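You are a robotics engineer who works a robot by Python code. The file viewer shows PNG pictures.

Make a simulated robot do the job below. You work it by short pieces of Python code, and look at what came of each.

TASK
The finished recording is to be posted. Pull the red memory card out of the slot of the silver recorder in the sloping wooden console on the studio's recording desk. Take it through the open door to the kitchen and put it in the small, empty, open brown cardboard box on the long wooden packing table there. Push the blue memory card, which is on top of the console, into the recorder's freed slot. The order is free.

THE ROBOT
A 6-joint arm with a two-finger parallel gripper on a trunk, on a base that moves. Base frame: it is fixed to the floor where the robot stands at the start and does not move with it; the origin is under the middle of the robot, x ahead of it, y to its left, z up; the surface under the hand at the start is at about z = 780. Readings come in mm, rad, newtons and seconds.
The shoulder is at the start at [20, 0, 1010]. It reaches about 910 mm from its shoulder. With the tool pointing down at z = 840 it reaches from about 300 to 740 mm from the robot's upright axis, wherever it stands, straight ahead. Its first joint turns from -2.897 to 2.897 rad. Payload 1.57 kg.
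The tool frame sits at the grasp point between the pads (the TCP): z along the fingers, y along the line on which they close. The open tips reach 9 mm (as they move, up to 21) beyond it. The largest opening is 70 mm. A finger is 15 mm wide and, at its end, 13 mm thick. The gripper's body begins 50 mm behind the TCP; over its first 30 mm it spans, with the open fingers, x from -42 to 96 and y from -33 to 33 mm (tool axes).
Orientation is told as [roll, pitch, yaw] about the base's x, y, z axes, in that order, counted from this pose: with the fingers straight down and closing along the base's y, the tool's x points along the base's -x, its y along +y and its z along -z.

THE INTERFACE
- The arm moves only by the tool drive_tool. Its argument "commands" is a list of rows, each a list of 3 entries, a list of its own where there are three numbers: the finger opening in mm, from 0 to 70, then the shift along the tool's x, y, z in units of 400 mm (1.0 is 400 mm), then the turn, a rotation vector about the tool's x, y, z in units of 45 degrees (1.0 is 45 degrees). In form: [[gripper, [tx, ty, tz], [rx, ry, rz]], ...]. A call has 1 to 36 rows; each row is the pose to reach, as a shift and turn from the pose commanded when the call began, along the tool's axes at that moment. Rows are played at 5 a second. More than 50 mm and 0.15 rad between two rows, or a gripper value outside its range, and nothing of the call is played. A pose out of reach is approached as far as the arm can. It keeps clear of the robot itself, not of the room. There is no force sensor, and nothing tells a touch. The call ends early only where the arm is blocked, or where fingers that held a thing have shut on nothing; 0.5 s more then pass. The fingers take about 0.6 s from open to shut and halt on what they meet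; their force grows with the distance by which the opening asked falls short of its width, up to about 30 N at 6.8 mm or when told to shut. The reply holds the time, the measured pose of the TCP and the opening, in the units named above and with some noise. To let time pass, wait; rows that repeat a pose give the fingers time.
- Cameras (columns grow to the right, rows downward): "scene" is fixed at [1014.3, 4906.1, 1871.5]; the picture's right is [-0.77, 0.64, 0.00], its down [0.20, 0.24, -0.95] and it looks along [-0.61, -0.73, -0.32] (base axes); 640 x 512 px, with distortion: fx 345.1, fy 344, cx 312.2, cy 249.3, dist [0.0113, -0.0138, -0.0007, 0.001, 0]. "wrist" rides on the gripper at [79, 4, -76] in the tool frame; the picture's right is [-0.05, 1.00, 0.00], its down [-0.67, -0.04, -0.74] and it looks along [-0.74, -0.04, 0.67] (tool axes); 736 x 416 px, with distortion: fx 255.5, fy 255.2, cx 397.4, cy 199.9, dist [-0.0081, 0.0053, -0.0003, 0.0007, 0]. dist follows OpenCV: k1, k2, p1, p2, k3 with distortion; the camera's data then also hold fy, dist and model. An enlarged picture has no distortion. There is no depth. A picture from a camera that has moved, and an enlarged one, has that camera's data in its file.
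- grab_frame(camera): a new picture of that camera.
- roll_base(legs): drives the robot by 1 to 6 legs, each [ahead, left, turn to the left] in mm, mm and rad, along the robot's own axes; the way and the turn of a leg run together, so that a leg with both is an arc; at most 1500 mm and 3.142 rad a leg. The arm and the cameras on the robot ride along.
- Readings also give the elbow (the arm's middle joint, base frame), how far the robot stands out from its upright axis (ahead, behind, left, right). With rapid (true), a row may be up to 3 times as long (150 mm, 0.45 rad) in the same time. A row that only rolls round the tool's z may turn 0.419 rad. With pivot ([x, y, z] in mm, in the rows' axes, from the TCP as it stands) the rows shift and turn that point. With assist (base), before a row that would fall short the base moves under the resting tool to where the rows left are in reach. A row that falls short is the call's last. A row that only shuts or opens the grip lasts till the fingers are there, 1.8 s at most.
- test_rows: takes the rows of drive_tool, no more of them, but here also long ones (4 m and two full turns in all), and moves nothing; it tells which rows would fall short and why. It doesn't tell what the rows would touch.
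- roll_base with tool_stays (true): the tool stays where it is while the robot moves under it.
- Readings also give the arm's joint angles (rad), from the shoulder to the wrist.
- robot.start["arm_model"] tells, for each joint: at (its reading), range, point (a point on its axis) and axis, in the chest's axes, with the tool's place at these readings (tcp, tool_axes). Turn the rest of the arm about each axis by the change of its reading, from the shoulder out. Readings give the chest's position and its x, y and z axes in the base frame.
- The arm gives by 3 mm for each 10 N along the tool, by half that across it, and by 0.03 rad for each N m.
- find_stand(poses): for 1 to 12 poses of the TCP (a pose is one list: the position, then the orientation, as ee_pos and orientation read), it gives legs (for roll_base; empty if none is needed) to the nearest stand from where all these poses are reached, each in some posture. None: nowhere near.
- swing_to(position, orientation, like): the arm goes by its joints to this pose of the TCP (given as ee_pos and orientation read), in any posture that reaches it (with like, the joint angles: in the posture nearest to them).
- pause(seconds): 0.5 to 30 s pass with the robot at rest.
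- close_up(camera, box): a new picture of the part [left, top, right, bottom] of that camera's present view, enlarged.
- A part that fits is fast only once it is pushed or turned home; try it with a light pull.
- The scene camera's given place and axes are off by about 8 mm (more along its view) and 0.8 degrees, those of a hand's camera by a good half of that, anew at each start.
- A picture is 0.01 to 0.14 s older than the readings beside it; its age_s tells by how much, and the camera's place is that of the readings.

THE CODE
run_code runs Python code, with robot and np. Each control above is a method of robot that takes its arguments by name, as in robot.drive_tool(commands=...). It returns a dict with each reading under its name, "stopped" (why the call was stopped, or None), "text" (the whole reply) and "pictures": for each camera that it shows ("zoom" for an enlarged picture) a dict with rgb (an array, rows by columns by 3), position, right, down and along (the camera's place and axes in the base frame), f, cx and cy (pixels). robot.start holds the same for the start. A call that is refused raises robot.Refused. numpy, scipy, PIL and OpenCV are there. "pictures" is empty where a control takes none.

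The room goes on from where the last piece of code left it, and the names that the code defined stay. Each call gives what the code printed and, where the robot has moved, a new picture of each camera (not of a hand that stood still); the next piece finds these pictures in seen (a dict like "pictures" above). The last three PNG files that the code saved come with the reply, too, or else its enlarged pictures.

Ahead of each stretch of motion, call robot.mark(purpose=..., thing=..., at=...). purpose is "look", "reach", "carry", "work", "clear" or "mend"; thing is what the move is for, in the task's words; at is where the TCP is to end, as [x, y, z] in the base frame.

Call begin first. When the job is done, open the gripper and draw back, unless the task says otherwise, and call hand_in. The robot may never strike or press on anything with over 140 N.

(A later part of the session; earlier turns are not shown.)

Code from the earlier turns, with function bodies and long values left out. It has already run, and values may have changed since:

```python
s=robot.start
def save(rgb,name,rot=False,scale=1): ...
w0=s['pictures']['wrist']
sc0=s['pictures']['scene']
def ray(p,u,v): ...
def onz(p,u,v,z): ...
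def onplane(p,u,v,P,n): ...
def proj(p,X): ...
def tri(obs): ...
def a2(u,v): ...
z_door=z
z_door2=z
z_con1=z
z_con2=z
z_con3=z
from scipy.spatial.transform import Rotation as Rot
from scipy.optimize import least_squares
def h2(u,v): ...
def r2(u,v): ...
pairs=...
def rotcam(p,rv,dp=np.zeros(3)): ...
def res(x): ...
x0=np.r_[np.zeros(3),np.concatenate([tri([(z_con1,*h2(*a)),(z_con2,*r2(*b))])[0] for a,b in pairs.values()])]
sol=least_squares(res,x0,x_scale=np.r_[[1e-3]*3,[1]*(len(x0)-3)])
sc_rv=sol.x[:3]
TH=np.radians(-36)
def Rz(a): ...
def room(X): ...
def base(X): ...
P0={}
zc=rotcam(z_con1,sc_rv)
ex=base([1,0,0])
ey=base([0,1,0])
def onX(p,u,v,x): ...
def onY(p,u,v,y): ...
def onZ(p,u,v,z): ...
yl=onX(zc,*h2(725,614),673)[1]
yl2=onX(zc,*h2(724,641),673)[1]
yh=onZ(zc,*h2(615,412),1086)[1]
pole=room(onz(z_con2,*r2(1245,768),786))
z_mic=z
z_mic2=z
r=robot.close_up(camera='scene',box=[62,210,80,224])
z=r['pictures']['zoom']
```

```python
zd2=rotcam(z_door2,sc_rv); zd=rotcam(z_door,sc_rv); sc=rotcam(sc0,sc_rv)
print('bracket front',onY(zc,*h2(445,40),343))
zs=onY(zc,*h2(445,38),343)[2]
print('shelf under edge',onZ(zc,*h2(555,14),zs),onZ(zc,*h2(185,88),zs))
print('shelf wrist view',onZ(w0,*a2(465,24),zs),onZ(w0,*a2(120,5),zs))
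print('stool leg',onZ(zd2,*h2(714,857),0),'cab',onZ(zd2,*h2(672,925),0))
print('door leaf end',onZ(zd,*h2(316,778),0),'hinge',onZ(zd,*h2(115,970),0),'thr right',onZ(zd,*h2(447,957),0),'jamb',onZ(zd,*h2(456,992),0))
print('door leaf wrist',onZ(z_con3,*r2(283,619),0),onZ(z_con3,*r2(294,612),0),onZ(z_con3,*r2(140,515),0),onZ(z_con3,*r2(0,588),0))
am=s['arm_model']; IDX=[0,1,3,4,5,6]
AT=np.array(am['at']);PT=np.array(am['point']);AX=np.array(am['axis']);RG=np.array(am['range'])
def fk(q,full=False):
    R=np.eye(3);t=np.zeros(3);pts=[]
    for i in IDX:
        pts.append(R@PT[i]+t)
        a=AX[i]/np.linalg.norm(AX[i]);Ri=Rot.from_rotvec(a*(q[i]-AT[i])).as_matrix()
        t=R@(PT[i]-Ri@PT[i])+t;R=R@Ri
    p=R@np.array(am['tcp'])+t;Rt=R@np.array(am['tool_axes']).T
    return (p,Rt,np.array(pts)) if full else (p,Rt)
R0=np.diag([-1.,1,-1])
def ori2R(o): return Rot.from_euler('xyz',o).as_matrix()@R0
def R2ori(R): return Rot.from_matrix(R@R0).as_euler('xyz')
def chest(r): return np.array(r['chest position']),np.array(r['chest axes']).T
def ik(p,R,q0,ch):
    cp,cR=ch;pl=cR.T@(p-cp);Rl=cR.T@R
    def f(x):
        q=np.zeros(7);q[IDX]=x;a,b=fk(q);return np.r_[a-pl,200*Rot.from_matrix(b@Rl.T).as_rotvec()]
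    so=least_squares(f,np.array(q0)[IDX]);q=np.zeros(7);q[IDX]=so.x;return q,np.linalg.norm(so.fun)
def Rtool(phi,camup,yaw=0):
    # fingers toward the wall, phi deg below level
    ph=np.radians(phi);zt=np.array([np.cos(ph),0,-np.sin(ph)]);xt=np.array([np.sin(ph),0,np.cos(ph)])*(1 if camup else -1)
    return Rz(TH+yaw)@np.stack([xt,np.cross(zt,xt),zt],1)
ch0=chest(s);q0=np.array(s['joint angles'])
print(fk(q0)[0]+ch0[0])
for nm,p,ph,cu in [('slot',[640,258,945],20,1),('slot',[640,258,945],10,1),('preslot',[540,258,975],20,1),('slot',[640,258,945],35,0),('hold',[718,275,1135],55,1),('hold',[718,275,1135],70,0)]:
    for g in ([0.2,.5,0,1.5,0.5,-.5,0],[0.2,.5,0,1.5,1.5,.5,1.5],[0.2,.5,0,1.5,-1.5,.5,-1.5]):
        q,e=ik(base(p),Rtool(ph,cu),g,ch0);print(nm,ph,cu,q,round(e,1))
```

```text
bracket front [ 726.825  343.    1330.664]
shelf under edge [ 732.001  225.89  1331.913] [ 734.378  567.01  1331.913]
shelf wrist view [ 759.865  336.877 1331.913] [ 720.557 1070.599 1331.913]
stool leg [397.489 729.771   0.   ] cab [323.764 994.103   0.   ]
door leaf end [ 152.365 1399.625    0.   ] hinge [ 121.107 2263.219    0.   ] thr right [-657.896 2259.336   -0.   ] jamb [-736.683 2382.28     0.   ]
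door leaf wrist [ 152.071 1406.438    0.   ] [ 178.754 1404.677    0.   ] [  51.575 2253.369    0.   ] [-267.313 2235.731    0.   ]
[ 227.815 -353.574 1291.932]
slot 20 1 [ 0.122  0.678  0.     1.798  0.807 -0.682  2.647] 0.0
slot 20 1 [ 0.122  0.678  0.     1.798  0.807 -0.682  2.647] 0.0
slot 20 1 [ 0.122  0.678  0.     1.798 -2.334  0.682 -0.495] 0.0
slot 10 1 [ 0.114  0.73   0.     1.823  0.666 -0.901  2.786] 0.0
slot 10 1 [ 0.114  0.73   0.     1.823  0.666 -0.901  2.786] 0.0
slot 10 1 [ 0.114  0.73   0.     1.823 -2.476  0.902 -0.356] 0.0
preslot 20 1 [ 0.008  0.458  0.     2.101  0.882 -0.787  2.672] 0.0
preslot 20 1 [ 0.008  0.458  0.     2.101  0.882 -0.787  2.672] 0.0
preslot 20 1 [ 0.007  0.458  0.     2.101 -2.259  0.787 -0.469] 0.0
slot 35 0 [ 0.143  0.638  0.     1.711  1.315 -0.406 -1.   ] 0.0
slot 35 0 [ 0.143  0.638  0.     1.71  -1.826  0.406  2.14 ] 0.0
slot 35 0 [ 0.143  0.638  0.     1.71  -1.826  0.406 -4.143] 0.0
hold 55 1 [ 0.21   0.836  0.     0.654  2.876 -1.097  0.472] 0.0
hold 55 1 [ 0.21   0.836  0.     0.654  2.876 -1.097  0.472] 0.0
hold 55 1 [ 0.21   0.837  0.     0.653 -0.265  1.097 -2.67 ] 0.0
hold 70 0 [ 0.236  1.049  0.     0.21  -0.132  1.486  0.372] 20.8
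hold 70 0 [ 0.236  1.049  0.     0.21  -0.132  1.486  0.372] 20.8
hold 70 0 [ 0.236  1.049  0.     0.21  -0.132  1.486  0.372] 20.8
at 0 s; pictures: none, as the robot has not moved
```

```python
for i in range(3):
    r=robot.grab_frame(camera='wrist'); p=r['pictures']['wrist']; print(list(r.keys()),r['text'],p['position'],p['along'])
def rows_from(poses,pc,Rc):
    out=[]
    for g,p,R in poses:
        out.append([float(g),[float(x) for x in Rc.T@(p-pc)/400],[float(x) for x in Rot.from_matrix(Rc.T@R).as_rotvec()/(np.pi/4)]])
    return out
def steps(poses,pc,Rc):
    d=[];a=[]
    for g,p,R in poses:
        d.append(np.linalg.norm(p-pc));a.append(Rot.from_matrix(Rc.T@R).magnitude());pc,Rc=p,R
    return np.array(d),np.array(a)
cmd_p=np.array([228.2,-354.4,1291.]);cmd_R=ori2R([0,0,0])
qA,e=ik(base([480,258,1020]),Rtool(20,1),[0,0.4,0,2.1,-2.26,.8,-.47],ch0);print(qA,e)
for t in np.linspace(0,1,11):
    q=q0+(qA-q0)*t;p,R,pts=fk(q,True)
    print(round(t,1),'tcp',room(p+ch0[0]).round(),'wrist',room(pts[4]+ch0[0]).round(),'cam',room(p+R@[96,0,-70]+ch0[0]).round(),'z',room(R[:,2]).round(2),'x',room(R[:,0]).round(2))
```

```text
['stopped', 'text', 'taken', 'pictures'] taken [ 150.4 -350.9 1367.8] [ 0.744 -0.038 -0.668]
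['stopped', 'text', 'taken', 'pictures'] taken [ 150.4 -350.9 1367.8] [ 0.744 -0.038 -0.668]
['stopped', 'text', 'taken', 'pictures'] taken [ 150.4 -350.9 1367.8] [ 0.744 -0.038 -0.668]
[-0.086  0.265  0.     2.237 -2.107  0.798 -0.578] 5.947463233379091e-13
0.0 tcp [ 392. -152. 1292.] wrist [ 392. -152. 1483.] cam [ 314. -209. 1362.] z [ 0.  0. -1.] x [-0.81 -0.59 -0.  ]
0.1 tcp [ 410. -151. 1255.] wrist [ 425. -114. 1442.] cam [ 341. -195. 1341.] z [-0.08 -0.19 -0.98] x [-0.78 -0.6   0.18]
0.2 tcp [ 429. -145. 1225.] wrist [ 449.  -70. 1400.] cam [ 368. -177. 1323.] z [-0.11 -0.4  -0.91] x [-0.71 -0.62  0.35]
0.3 tcp [ 450. -133. 1202.] wrist [ 463.  -21. 1357.] cam [ 397. -151. 1307.] z [-0.07 -0.59 -0.81] x [-0.61 -0.62  0.5 ]
0.4 tcp [ 475. -111. 1184.] wrist [ 467.   29. 1314.] cam [ 425. -118. 1292.] z [ 0.04 -0.73 -0.68] x [-0.49 -0.61  0.63]
0.5 tcp [ 502.  -76. 1168.] wrist [ 461.   80. 1271.] cam [ 453.  -75. 1276.] z [ 0.22 -0.81 -0.54] x [-0.35 -0.58  0.73]
0.6 tcp [ 525.  -26. 1150.] wrist [ 444.  127. 1230.] cam [ 476.  -21. 1258.] z [ 0.42 -0.8  -0.42] x [-0.21 -0.53  0.82]
0.7 tcp [ 540.   37. 1129.] wrist [ 418.  171. 1190.] cam [ 491.   42. 1236.] z [ 0.64 -0.7  -0.32] x [-0.05 -0.46  0.89]
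0.8 tcp [ 540.  110. 1100.] wrist [ 385.  208. 1153.] cam [ 493.  113. 1209.] z [ 0.81 -0.51 -0.28] x [ 0.1  -0.35  0.93]
0.9 tcp [ 521.  187. 1064.] wrist [ 345.  237. 1118.] cam [ 479.  187. 1175.] z [ 0.92 -0.27 -0.28] x [ 0.24 -0.19  0.95]
1.0 tcp [ 480.  258. 1020.] wrist [ 300.  258. 1086.] cam [ 447.  258. 1134.] z [ 0.94 -0.   -0.34] x [0.34 0.   0.94]
at 0 s; pictures: none, as the robot has not moved
```

```python
def bez(P,t):
    P=[np.array(p,float) for p in P]
    while len(P)>1: P=[a+(b-a)*t for a,b in zip(P[:-1],P[1:])]
    return P[0]
def mixpath(qa,qb,Pb,ts,ch):
    cp,cR=ch;out=[];x=np.array(qa)[[0,1,3]]
    for t in ts:
        q=qa+(qb-qa)*t;pt=cR.T@(bez(Pb,t)-cp)
        def f(x):
            qq=q.copy();qq[[0,1,3]]=x;return fk(qq)[0]-pt
        x=least_squares(f,x).x;q[[0,1,3]]=x;out.append(q)
    return out
def bodypts(q,ch):
    cp,cR=ch;p,R,pts=fk(q,True);L=[]
    for a,b,rr in [(pts[1],pts[2],55),(pts[2],pts[3],55),(pts[3],pts[4],50),(pts[4],p+R@[0,0,-80],50)]:
        for t in np.linspace(0,1,8): L.append(np.r_[a+(b-a)*t,rr])
    for x in (-42,30,96):
        for y in (-33,33):
            for z_ in (-50,-100): L.append(np.r_[p+R@[x,y,z_],0])
    for y in (-45,45):
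        for z_ in (-25,5): L.append(np.r_[p+R@[0,y,z_],10])
    L=np.array(L);L[:,:3]=room(L[:,:3]@cR.T+cp);return L
def segd(L,a,b,rr):
    a=np.array(a,float);b=np.array(b,float);t=np.clip((L[:,:3]-a)@(b-a)/((b-a)@(b-a)),0,1)
    return (np.linalg.norm(L[:,:3]-a-t[:,None]*(b-a),axis=1)-L[:,3]-rr).min()
def micd(L): return min(segd(L,[510,70,1100],[510,70,1275],30),segd(L,[510,70,1250],[827,70,1200],12))
def ease(n,a=0.2):
    t=np.linspace(0,1,1001);v=np.minimum(1,np.minimum(t,1-t)/a+0.15);c=np.cumsum(v);c=(c-c[0])/(c[-1]-c[0])
    return np.interp(np.linspace(0,1,n+1)[1:],t,c)
pA=base([470,258,1015]);RA=Rtool(20,1)
qA,e=ik(pA,RA,qA,ch0);qs0,e=ik(cmd_p,cmd_R,q0,ch0)
Q=mixpath(qs0,qA,[cmd_p,base([300,-110,1215]),base([290,170,1085]),pA],ease(26),ch0)
poses=[]
for q in Q:
    p,R=fk(q);poses.append((70,ch0[1]@p+ch0[0],ch0[1]@R));L=bodypts(q,ch0)
    print(q.round(2),room(poses[-1][1]).round(),round(micd(L)))
print(steps(poses,cmd_p,cmd_R))
print(robot.test_rows(commands=rows_from(poses,cmd_p,cmd_R))['text'])
```

```text
[ 1.03  0.08  0.    1.29 -0.02  1.78 -1.04] [ 390. -151. 1288.] 178
[ 1.01  0.05  0.    1.33 -0.07  1.76 -1.03] [ 385. -148. 1284.] 175
[ 0.97  0.02  0.    1.39 -0.13  1.73 -1.01] [ 377. -143. 1277.] 170
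[ 0.92 -0.02  0.    1.47 -0.2   1.7  -0.99] [ 368. -134. 1268.] 164
[ 0.85 -0.07  0.    1.57 -0.3   1.65 -0.97] [ 359. -122. 1256.] 150
[ 0.76 -0.12  0.    1.67 -0.39  1.61 -0.95] [ 350. -107. 1244.] 136
[ 0.67 -0.17  0.    1.77 -0.49  1.56 -0.93] [ 343.  -90. 1231.] 123
[ 0.56 -0.22  0.    1.88 -0.58  1.52 -0.91] [ 337.  -72. 1218.] 114
[ 0.45 -0.26  0.    1.98 -0.68  1.48 -0.89] [ 333.  -53. 1205.] 114
[ 0.34 -0.29  0.    2.07 -0.77  1.43 -0.86] [ 329.  -32. 1192.] 121
[ 0.22 -0.32  0.    2.16 -0.86  1.39 -0.84] [ 328.  -10. 1178.] 120
[ 0.11 -0.33  0.    2.25 -0.96  1.35 -0.82] [ 328.   13. 1164.] 109
[ 0.02 -0.33  0.    2.32 -1.05  1.3  -0.8 ] [ 329.   36. 1151.] 101
[-0.07 -0.32  0.    2.38 -1.15  1.26 -0.78] [ 332.   59. 1137.] 100
[-0.13 -0.29  0.    2.43 -1.24  1.22 -0.76] [ 337.   83. 1123.] 103
[-0.18 -0.24  0.    2.46 -1.34  1.17 -0.73] [ 344.  106. 1110.] 111
[-0.21 -0.19  0.    2.47 -1.43  1.13 -0.71] [ 352.  129. 1097.] 121
[-0.22 -0.13  0.    2.47 -1.53  1.09 -0.69] [ 362.  151. 1084.] 129
[-0.23 -0.07  0.    2.46 -1.62  1.04 -0.67] [ 375.  172. 1071.] 122
[-0.22 -0.    0.    2.44 -1.72  1.   -0.65] [ 389.  192. 1059.] 117
[-0.2   0.06  0.    2.41 -1.81  0.95 -0.63] [ 405.  211. 1048.] 116
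[-0.17  0.13  0.    2.37 -1.9   0.91 -0.6 ] [ 423.  228. 1037.] 118
[-0.15  0.18  0.    2.33 -1.98  0.88 -0.59] [ 440.  241. 1028.] 121
[-0.13  0.22  0.    2.3  -2.04  0.85 -0.57] [ 454.  249. 1022.] 125
[-0.11  0.25  0.    2.28 -2.08  0.83 -0.56] [ 464.  255. 1017.] 129
[-0.1   0.26  0.    2.26 -2.11  0.82 -0.56] [ 470.  258. 1015.] 131
(array([ 4.292,  7.721, 11.38 , 15.439, 19.4  , 20.879, 22.042, 23.143, 24.148, 25.037, 25.796, 26.419, 26.907, 27.262, 27.495, 27.618, 27.651,
       27.618, 27.549, 27.482, 27.462, 27.043, 22.763, 17.605, 12.342,  6.953]), array([0.023, 0.041, 0.061, 0.084, 0.108, 0.121, 0.134, 0.148, 0.16 , 0.17 , 0.176, 0.178, 0.174, 0.166, 0.155, 0.142, 0.129, 0.115, 0.102, 0.091,
       0.081, 0.071, 0.054, 0.039, 0.025, 0.014]))
every row is in reach
at 0 s; pictures: scene, wrist
```

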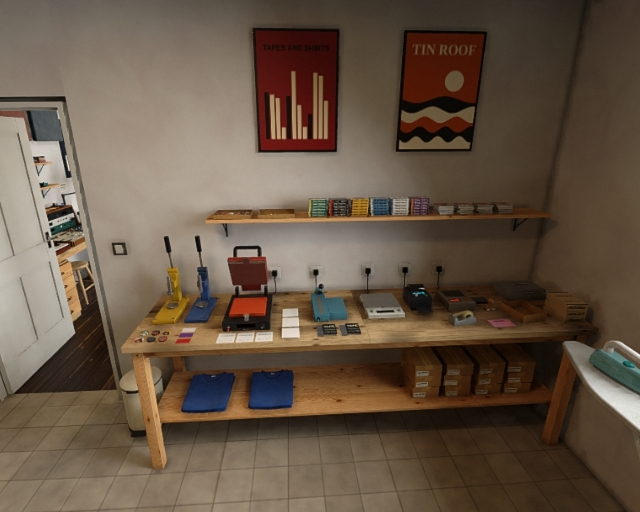

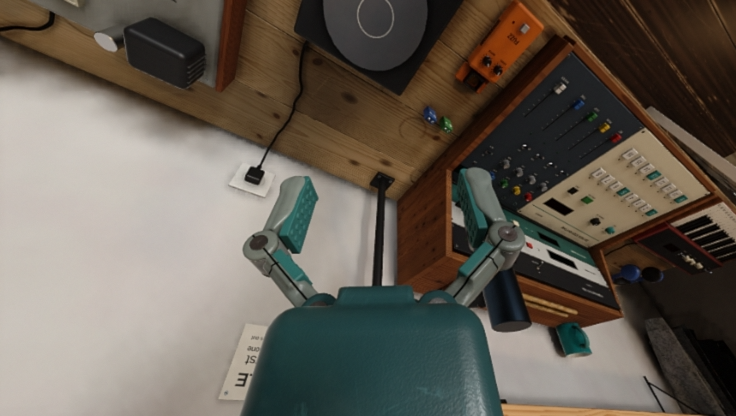

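```python
o,d1=ray(zc,*h2(625,172));o,d2=ray(zc,*h2(826,134));n=np.cross(d1,d2)
print('boom upper edge near mic',room(onplane(z_mic,*r2(955,406),o,n)))
def resample(dense,pc,Rc,dmax=35,amax=0.135,a=0.15,nmin=2):
    # dense: list of (g,p,R) starting after (pc,Rc)
    d,an=steps(dense,pc,Rc);c=np.r_[0,np.cumsum(((d/dmax)**4+(an/amax)**4)**.25)]
    n=nmin
    while np.diff(np.r_[0,ease(n,a)]).max()*c[-1]>1: n+=1
    full=[(dense[0][0],pc,Rc)]+list(dense);out=[]
    for t in ease(n,a)*c[-1]:
        i=min(max(np.searchsorted(c,t),1),len(c)-1);u=(t-c[i-1])/max(c[i]-c[i-1],1e-9)
        g0,p0,Ra=full[i-1];g1,p1,Rb=full[i]
        out.append((g1,p0+(p1-p0)*u,Ra@Rot.from_rotvec(Rot.from_matrix(Ra.T@Rb).as_rotvec()*u).as_matrix()))
    return out
def q2poses(Q,ch,g): return [(g,ch[1]@fk(q)[0]+ch[0],ch[1]@fk(q)[1]) for q in Q]
pA=base([480,258,1000]);RA=Rtool(10,1)
qA,e=ik(pA,RA,qA,ch0)
Q=mixpath(qs0,qA,[cmd_p,base([300,-110,1215]),base([290,170,1085]),pA],np.linspace(0,1,61)[1:],ch0)
print(min(micd(bodypts(q,ch0)) for q in Q),min((bodypts(q,ch0)@[0,0,1,-1]).min() for q in Q),np.max(Q,0),np.min(Q,0))
poses=resample(q2poses(Q,ch0,70),cmd_p,cmd_R);print(len(poses),steps(poses,cmd_p,cmd_R))
print(robot.test_rows(commands=rows_from(poses,cmd_p,cmd_R))['text'])
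```

```text
boom upper edge near mic [ 564.09    71.204 1250.903]
97.7274210005695 955.1904099999998 [ 1.022  0.38   0.     2.498 -0.038  1.777 -0.364] [-0.252 -0.266  0.     1.297 -2.286  1.053 -1.029]
27 (array([ 6.057, 11.55 , 17.065, 21.421, 21.325, 20.557, 19.85 , 19.249, 18.797, 18.529, 18.444, 18.555, 18.867, 19.391, 20.149, 21.164, 22.457,
       24.078, 25.973, 27.983, 29.925, 31.542, 32.688, 32.556, 25.845, 17.599,  9.223]), array([0.035, 0.067, 0.098, 0.124, 0.128, 0.129, 0.13 , 0.13 , 0.13 , 0.131, 0.131, 0.13 , 0.13 , 0.13 , 0.129, 0.128, 0.127, 0.125, 0.121, 0.116,
       0.108, 0.099, 0.089, 0.077, 0.054, 0.034, 0.017]))
every row is in reach
at 0 s; pictures: scene, wrist
```

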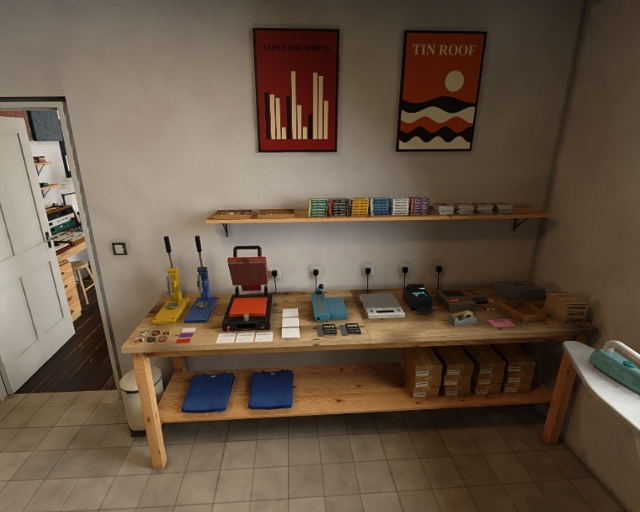

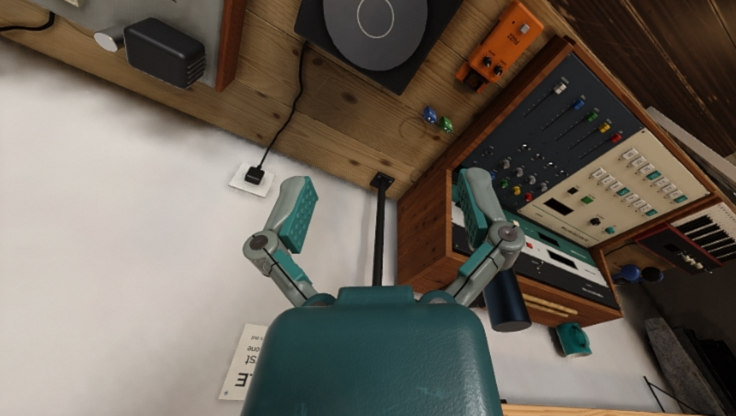

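```python
def zoom(cam,box,name=None,rot=False,scale=2):
    z=robot.close_up(camera=cam,box=[int(round(b)) for b in box])['pictures']['zoom']
    if name: save(z['rgb'],name,rot,scale)
    return z
zf70=zoom('wrist',[230,150,540,320])
zdoorw=zoom('wrist',[620,60,736,250])
LOG=[]
def drive(poses,**kw):
    global cmd_p,cmd_R,last
    r=robot.drive_tool(commands=rows_from(poses,cmd_p,cmd_R),**kw)
    cmd_p,cmd_R=poses[-1][1].copy(),poses[-1][2].copy();last=r;LOG.append((cmd_p,cmd_R,r))
    print(r['text']);print('stopped',r['stopped'],'room cmd',room(cmd_p),'meas',room(r['ee_pos']),'rot err',Rot.from_matrix(cmd_R.T@ori2R(r['orientation'])).as_rotvec())
    return r
robot.mark(purpose='reach',thing='red memory card',at=[float(x) for x in base([637,258,948])])
poses=[(54,p,R) for g,p,R in poses]
r=drive(poses)
w1=robot.grab_frame(camera='wrist')['pictures']['wrist'];save(w1['rgb'],'a.png',scale=2)
u,v=proj(w1,base([655,258,942]))[0];print(u,v)
z1=zoom('wrist',[u-61,max(v-35,0),u+61,max(v-35,0)+69],'b.png')
zs1=zoom('scene',[40,185,90,240],'c.png')
```

```text
time: 6.6
ee_pos: [538.6, -73.2, 1000.5]
orientation: [0.022, 1.398, 2.532]
finger_gap: 53.4
joint angles: [-0.103, 0.37, 0.0, 2.283, -2.279, 1.052, -0.374]
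elbow: [183.5, 17.3, 1332.2]
joints allow a turn about the tool's z of: [3.316, -2.618]
robot x, y, heading: [-1.5, 0.6, -0.007]
stands out: [576.0, 366.0, 319.0, 319.0]
chest position: [0.8, 0.7, 1009.6]
chest axes: [[1.0, 0.0, -0.0011], [0.0, 1.0, -0.0008], [0.0011, 0.0008, 1.0]]
stopped None room cmd [ 480.  258. 1000.] meas [ 478.762  257.361 1000.5  ] rot err [-0.004  0.002 -0.003]
398.75024944858995 77.67494951460795
at 7 s; pictures: scene, wrist, a.png, b.png, c.png
```

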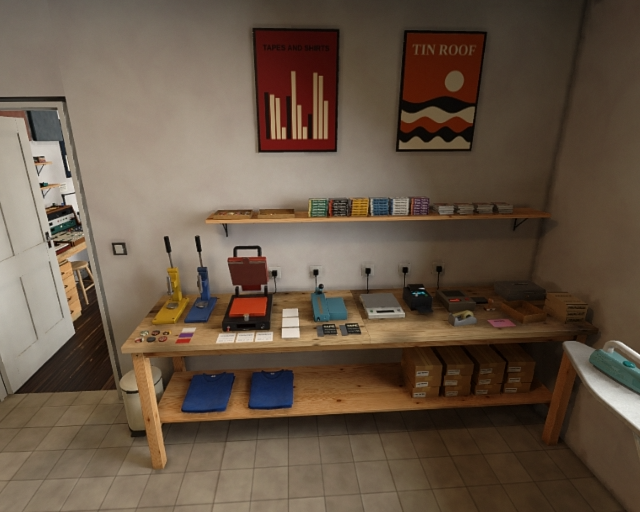

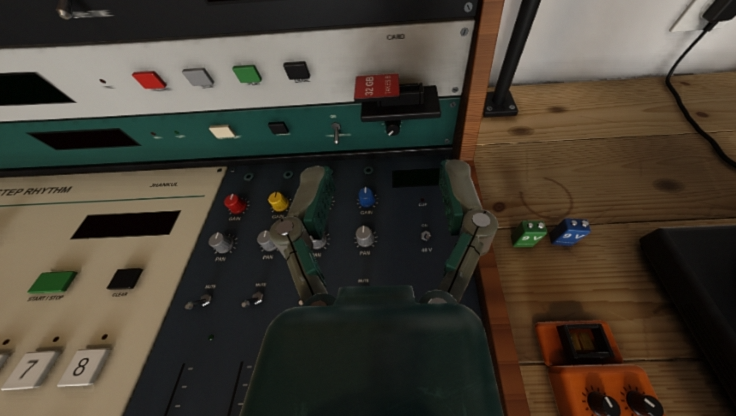

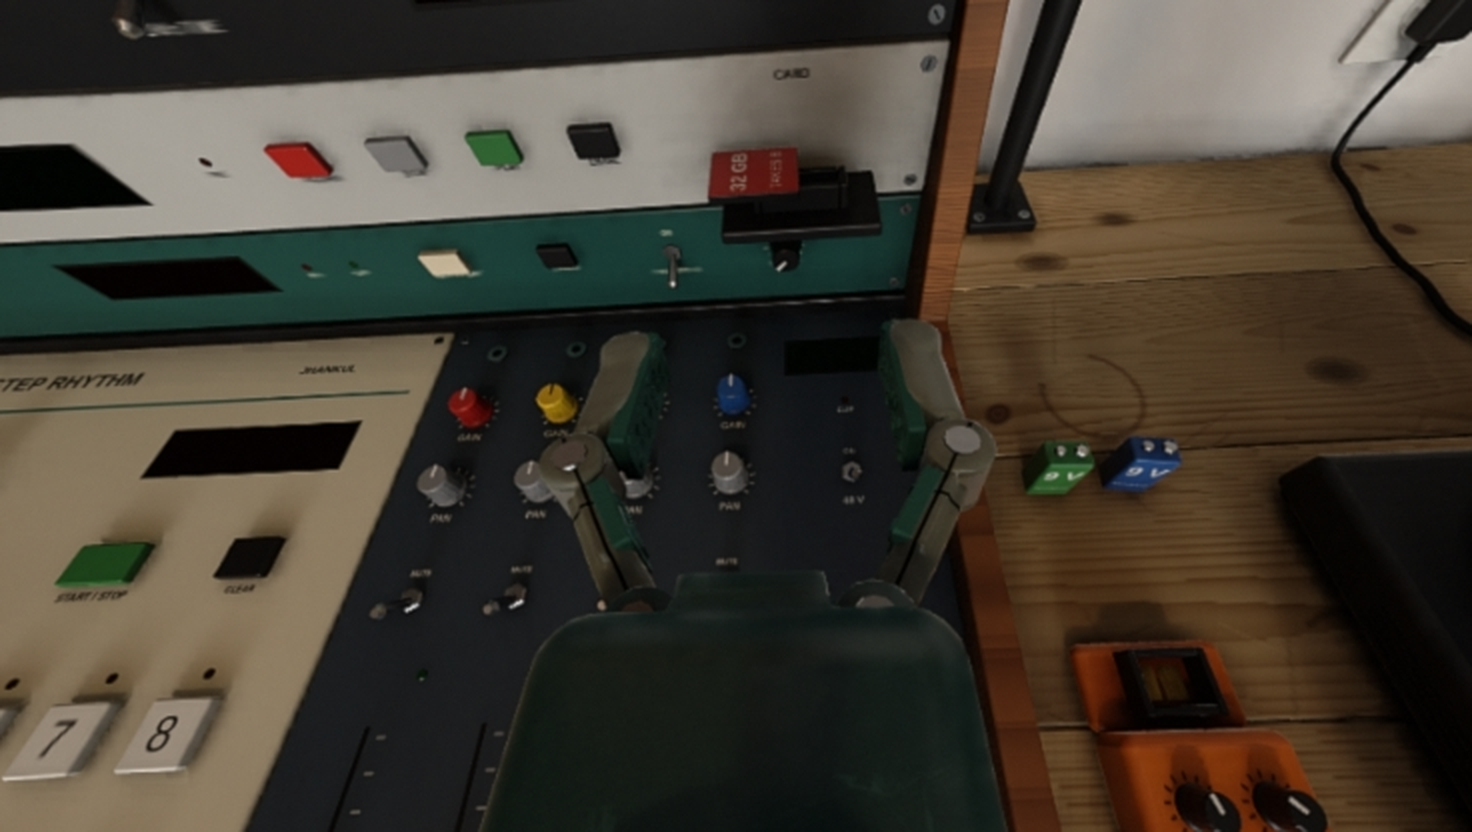

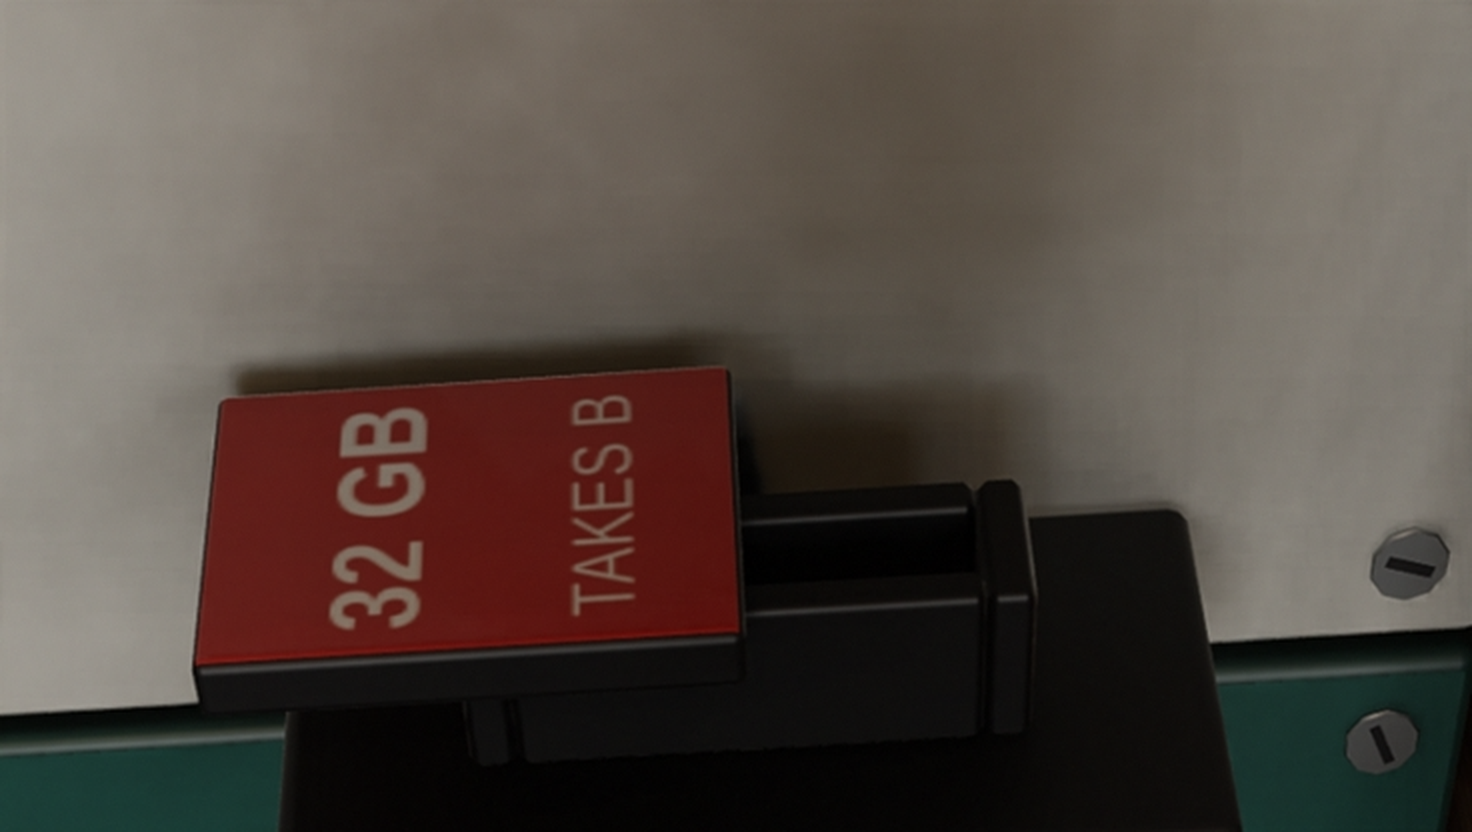

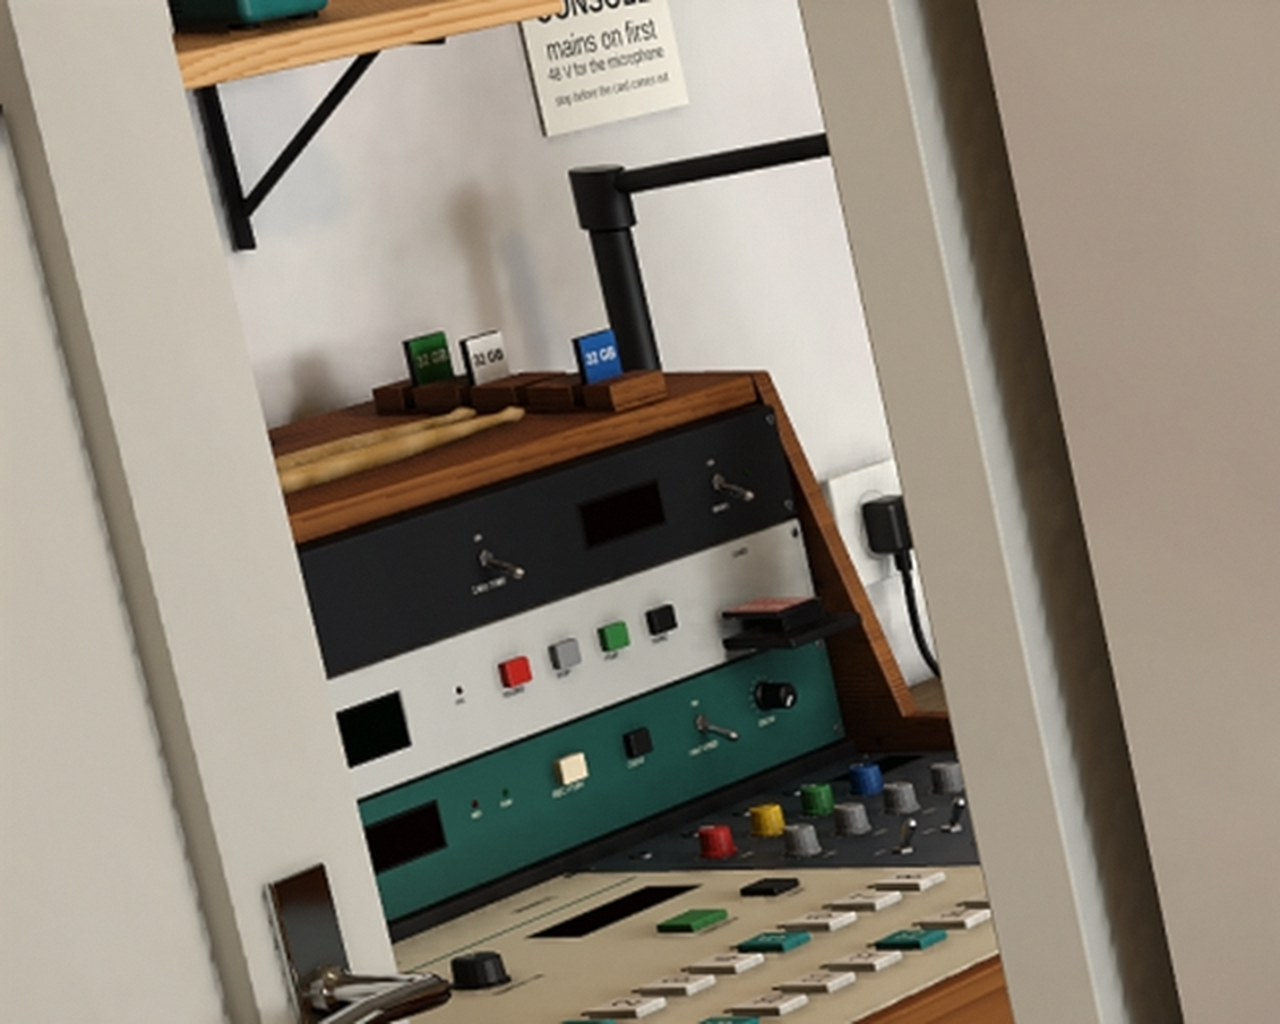

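```python
def gam(rgb,g=0.5): return (255*(np.asarray(rgb)/255.)**g).astype(np.uint8)
def avgzoom(cam,box,n=4):
    Z=[zoom(cam,box) for i in range(n)];z=dict(Z[0]);z['rgb']=np.mean([a['rgb'] for a in Z],0);return z
z1b=avgzoom('wrist',[340,65,463,134]);save(gam(z1b['rgb']),'a.png',scale=2)
z1c=avgzoom('wrist',[380,0,503,69]);
z1d=avgzoom('wrist',[20,55,265,193]);save(z1d['rgb'],'c.png',scale=2)
zs2=avgzoom('scene',[62,212,76,222],6);save(gam(zs2['rgb']),'b.png',scale=2)
print(room(w1['position']),room(w1['along']),room(w1['right']))
```

```text
[ 417.915  254.685 1092.7  ] [ 0.529  0.035 -0.848] [-0.012 -0.999 -0.049]
at 7 s; pictures: a.png, c.png, b.png
```

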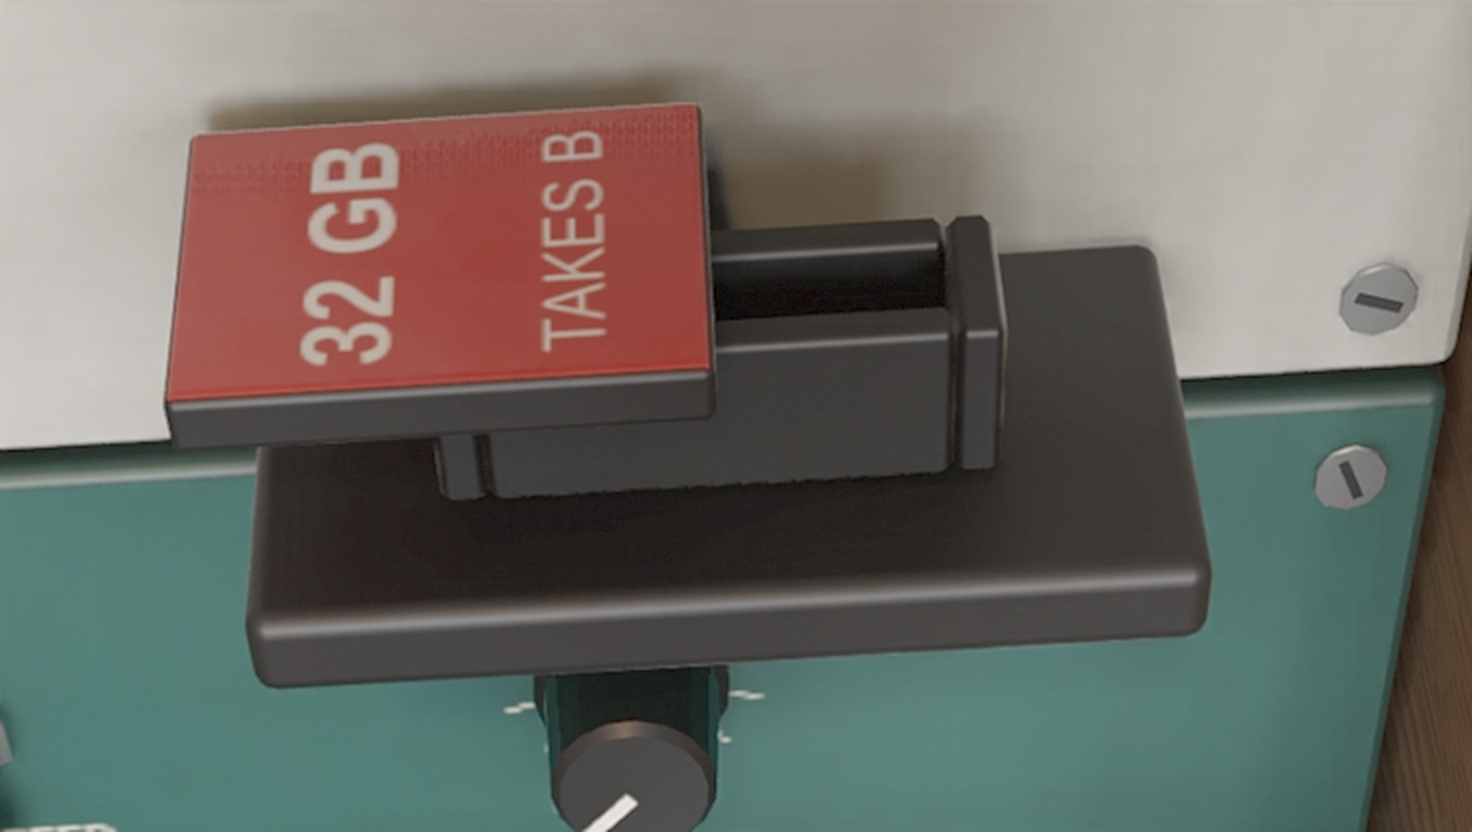

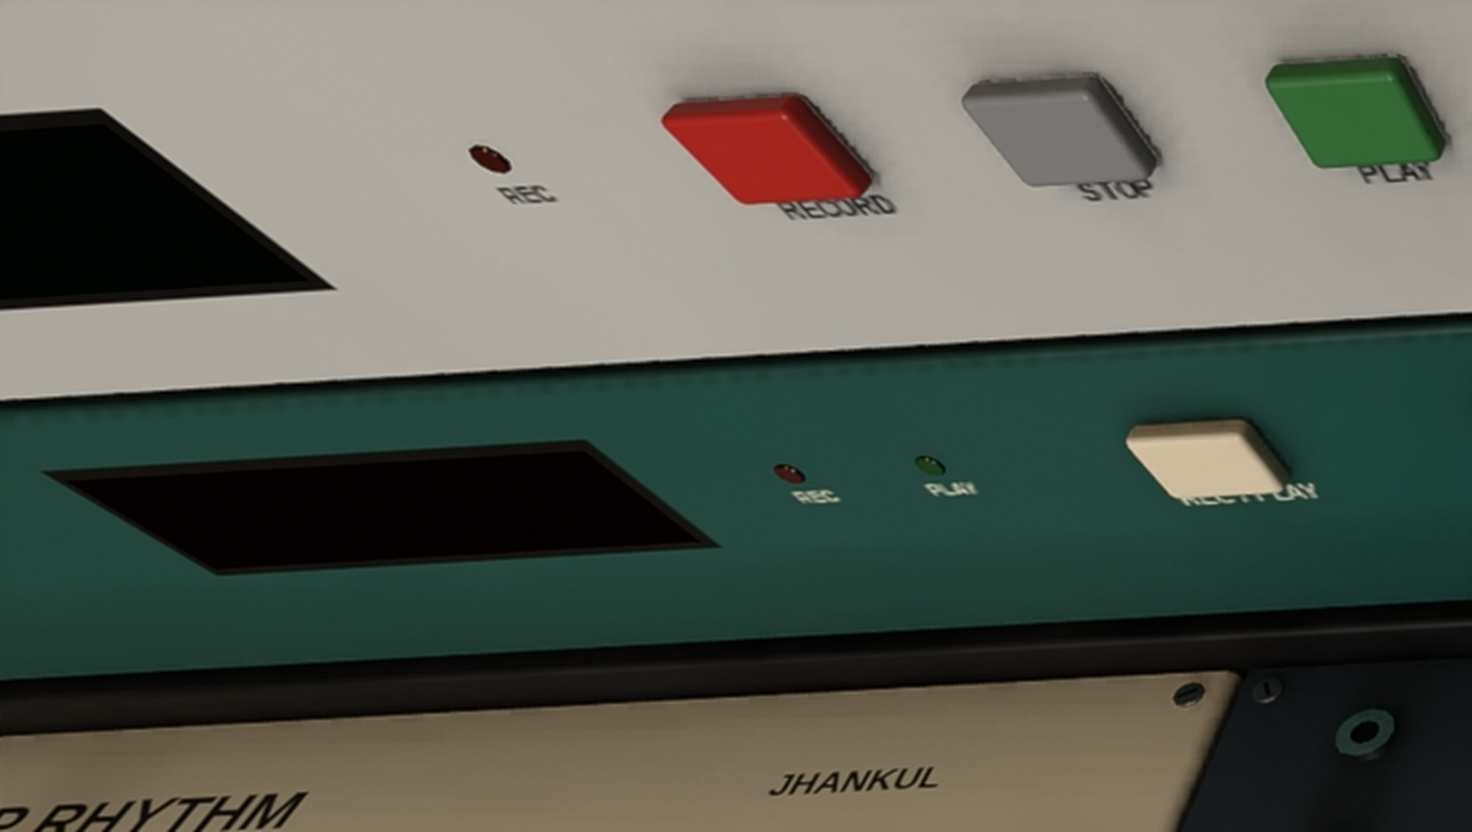

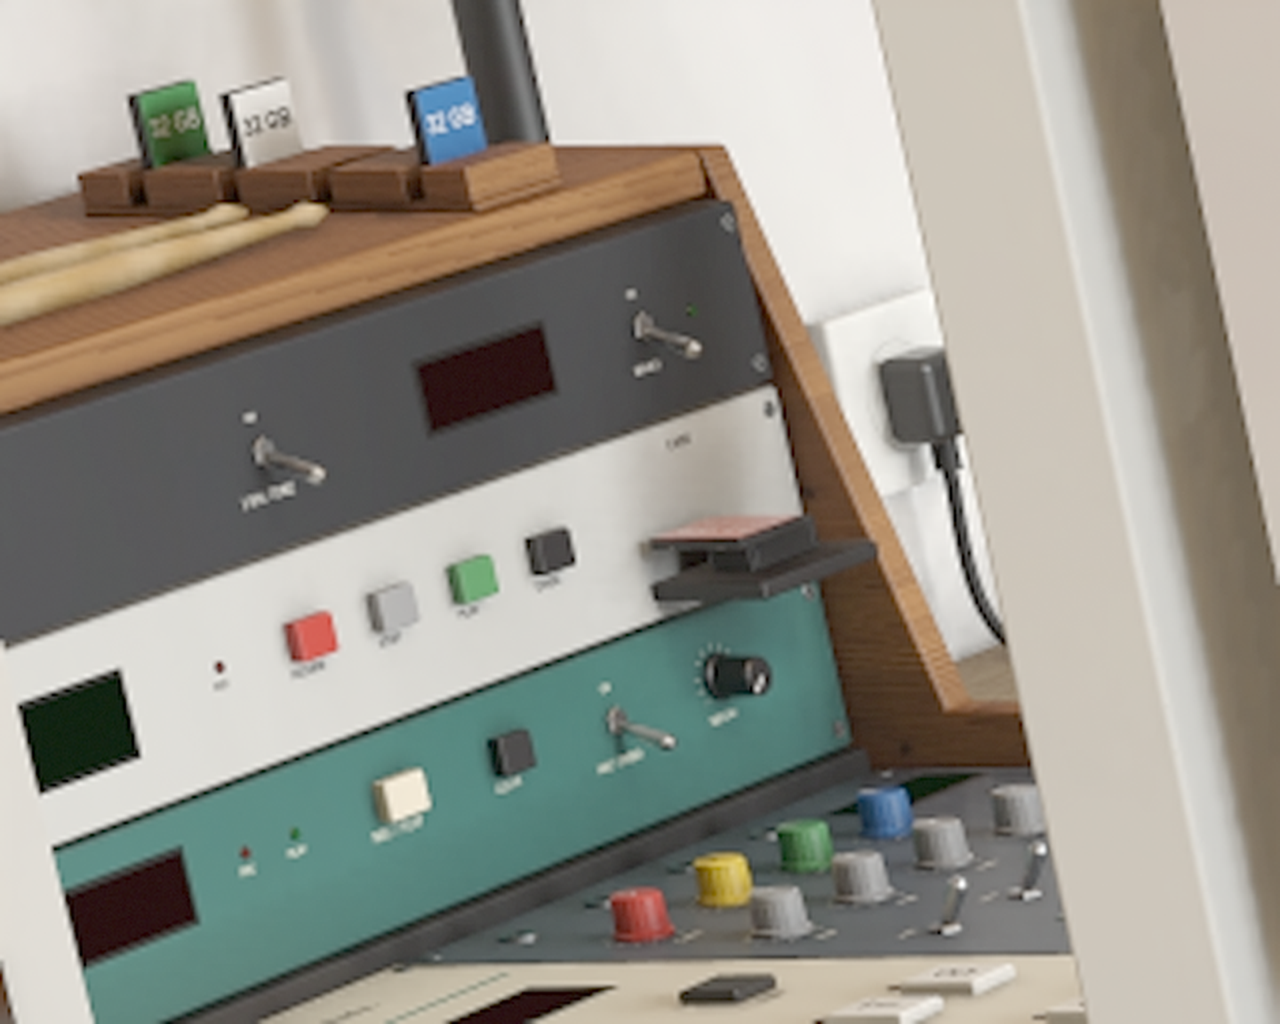

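```python
F={'led':((192,274),(490,159)),'dBR':((121,287),(338,289)),'dTR':((84,200),(102,108)),'gBR':((211,452),(722,547)),'gTR':((181,385),(586,439)),'gled':((249,438),(789,473)),'pled':((303,464),(930,465)),'cs':((364,635),(1188,694)),'ds':((397,654),(1266,690)),'jack':((413,703),(1364,732))}
for k,(a,b) in F.items():
    X,e=tri([(z_mic2,*r2(*a)),(z1d,*h2(*b))]);print(k,room(X),e)
X,e=tri([(z_mic2,*r2(985,509)),(w1,*h2(936,14))]);print('scr',room(X),e)
X,e=tri([(z_mic2,*r2(969,685)),(z1b,*h2(1155,246))]);print('ledge BR',room(X),e)
for xp in (670,674):
    print('panel',xp)
    A=onX(z1b,*h2(1155,245),xp);zl=A[2];print('ledge BR',A)
    for n,uv in [('ledge FR',(1210,570)),('ledge FL',(248,628)),('pocket FL',(440,501)),('pocket FR',(1000,466)),('in L',(490,498)),('in R',(953,470))]: print(n,onZ(z1b,*h2(*uv),zl))
    xf=onZ(z1b,*h2(1000,466),zl)[0];T=onX(z1b,*h2(1005,331),xf);print('pocket top FR',T)
    for n,uv in [('top BR',(988,215)),('in front',(945,307)),('in back',(940,249))]: print(n,onZ(z1b,*h2(*uv),T[2]))
    for n,uv in [('card bot FL',(172,450)),('card bot FR',(716,417))]: print(n,onZ(z1b,*h2(*uv),T[2]))
    xc=onZ(z1b,*h2(716,417),T[2])[0];C=onX(z1b,*h2(716,371),xc)
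    for n,uv in [('card top FL',(165,404)),('FR',(716,371)),('BL',(189,135)),('BR',(701,102))]: print(n,onZ(z1b,*h2(*uv),C[2]))
    print('screws',onX(z1b,*h2(1378,299),xp-1),onX(z1b,*h2(1351,477),xp-1),onX(w1,*h2(928,63),xp-1))
zs2c=rotcam(zs2,sc_rv)
print('mains base',onX(zs2c,*h2(640,326),672));ym=onX(zs2c,*h2(640,326),672)[1];print('tip',onY(zs2c,*h2(700,349),ym))
print('screws',onX(zs2c,*h2(769,409),672),onX(zs2c,*h2(808,592),672),onX(zs2c,*h2(758,362),672))
print('card',onY(zs2c,*h2(650,541),296),onY(zs2c,*h2(745,540),296))
zf54=avgzoom('wrist',[260,140,510,300]);save(gam(zf54['rgb'],.6),'a.png',scale=2);save(zf70['rgb'],'b.png',scale=2)
```

```text
led [690.605 594.683 933.397] [1.249 1.249]
dBR [692.811 657.689 906.453] [1.318 1.318]
dTR [689.667 651.171 946.95 ] [2.624 2.624]
gBR [698.772 656.418 826.419] [0.964 0.964]
gTR [696.423 651.986 862.619] [0.689 0.689]
gled [695.762 614.252 851.294] [0.387 0.387]
pled [693.655 576.867 854.113] [0.923 0.923]
cs [676.924 551.315 791.061] [3.198 3.198]
ds [674.479 527.28  794.23 ] [3.127 3.127]
jack [656.131 492.911 798.829] [3.459 3.459]
scr [679.544 196.12  991.862] [2.343 2.343]
ledge BR [679.924 217.589 918.41 ] [3.366 3.366]
panel 670
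ledge BR [670.    217.651 921.424]
ledge FR [625.696 217.189 921.424]
ledge FL [624.209 297.571 921.424]
pocket FL [639.293 281.887 921.424]
pocket FR [640.277 233.646 921.424]
in L [639.365 277.562 921.424]
in R [640.055 237.686 921.424]
pocket top FR [640.277 233.727 934.514]
top BR [656.069 234.117 934.514]
in front [643.843 238.451 934.514]
in back [651.708 238.429 934.514]
card bot FL [630.36  301.932 934.514]
card bot FR [631.098 257.661 934.514]
card top FL [630.443 301.681 938.759]
FR [631.098 257.486 938.759]
BL [666.964 302.491 938.759]
BR [667.782 258.166 938.759]
screws [669.   196.82 915.44] [669.    196.687 896.043] [669.    197.465 974.748]
panel 674
ledge BR [674.    217.064 918.706]
ledge FR [628.993 216.594 918.706]
ledge FL [627.483 298.252 918.706]
pocket FL [642.806 282.319 918.706]
pocket FR [643.805 233.312 918.706]
in L [642.879 277.925 918.706]
in R [643.579 237.417 918.706]
pocket top FR [643.805 233.395 932.004]
top BR [659.848 233.79  932.004]
in front [647.428 238.193 932.004]
in back [655.418 238.171 932.004]
card bot FL [633.731 302.682 932.004]
card bot FR [634.481 257.708 932.004]
card top FL [633.815 302.427 936.316]
FR [634.481 257.53  936.316]
BL [670.916 303.249 936.316]
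BR [671.746 258.222 936.316]
screws [673.    195.898 912.616] [673.    195.763 892.91 ] [673.    196.553 972.869]
mains base [ 672.     262.157 1031.338]
tip [ 650.711  262.157 1021.762]
screws [672.    193.36  983.072] [672.    193.449 906.662] [ 672.     193.956 1002.69 ]
card [664.652 296.    950.814] [627.887 296.    950.81 ]
at 7 s; pictures: a.png, b.png
```

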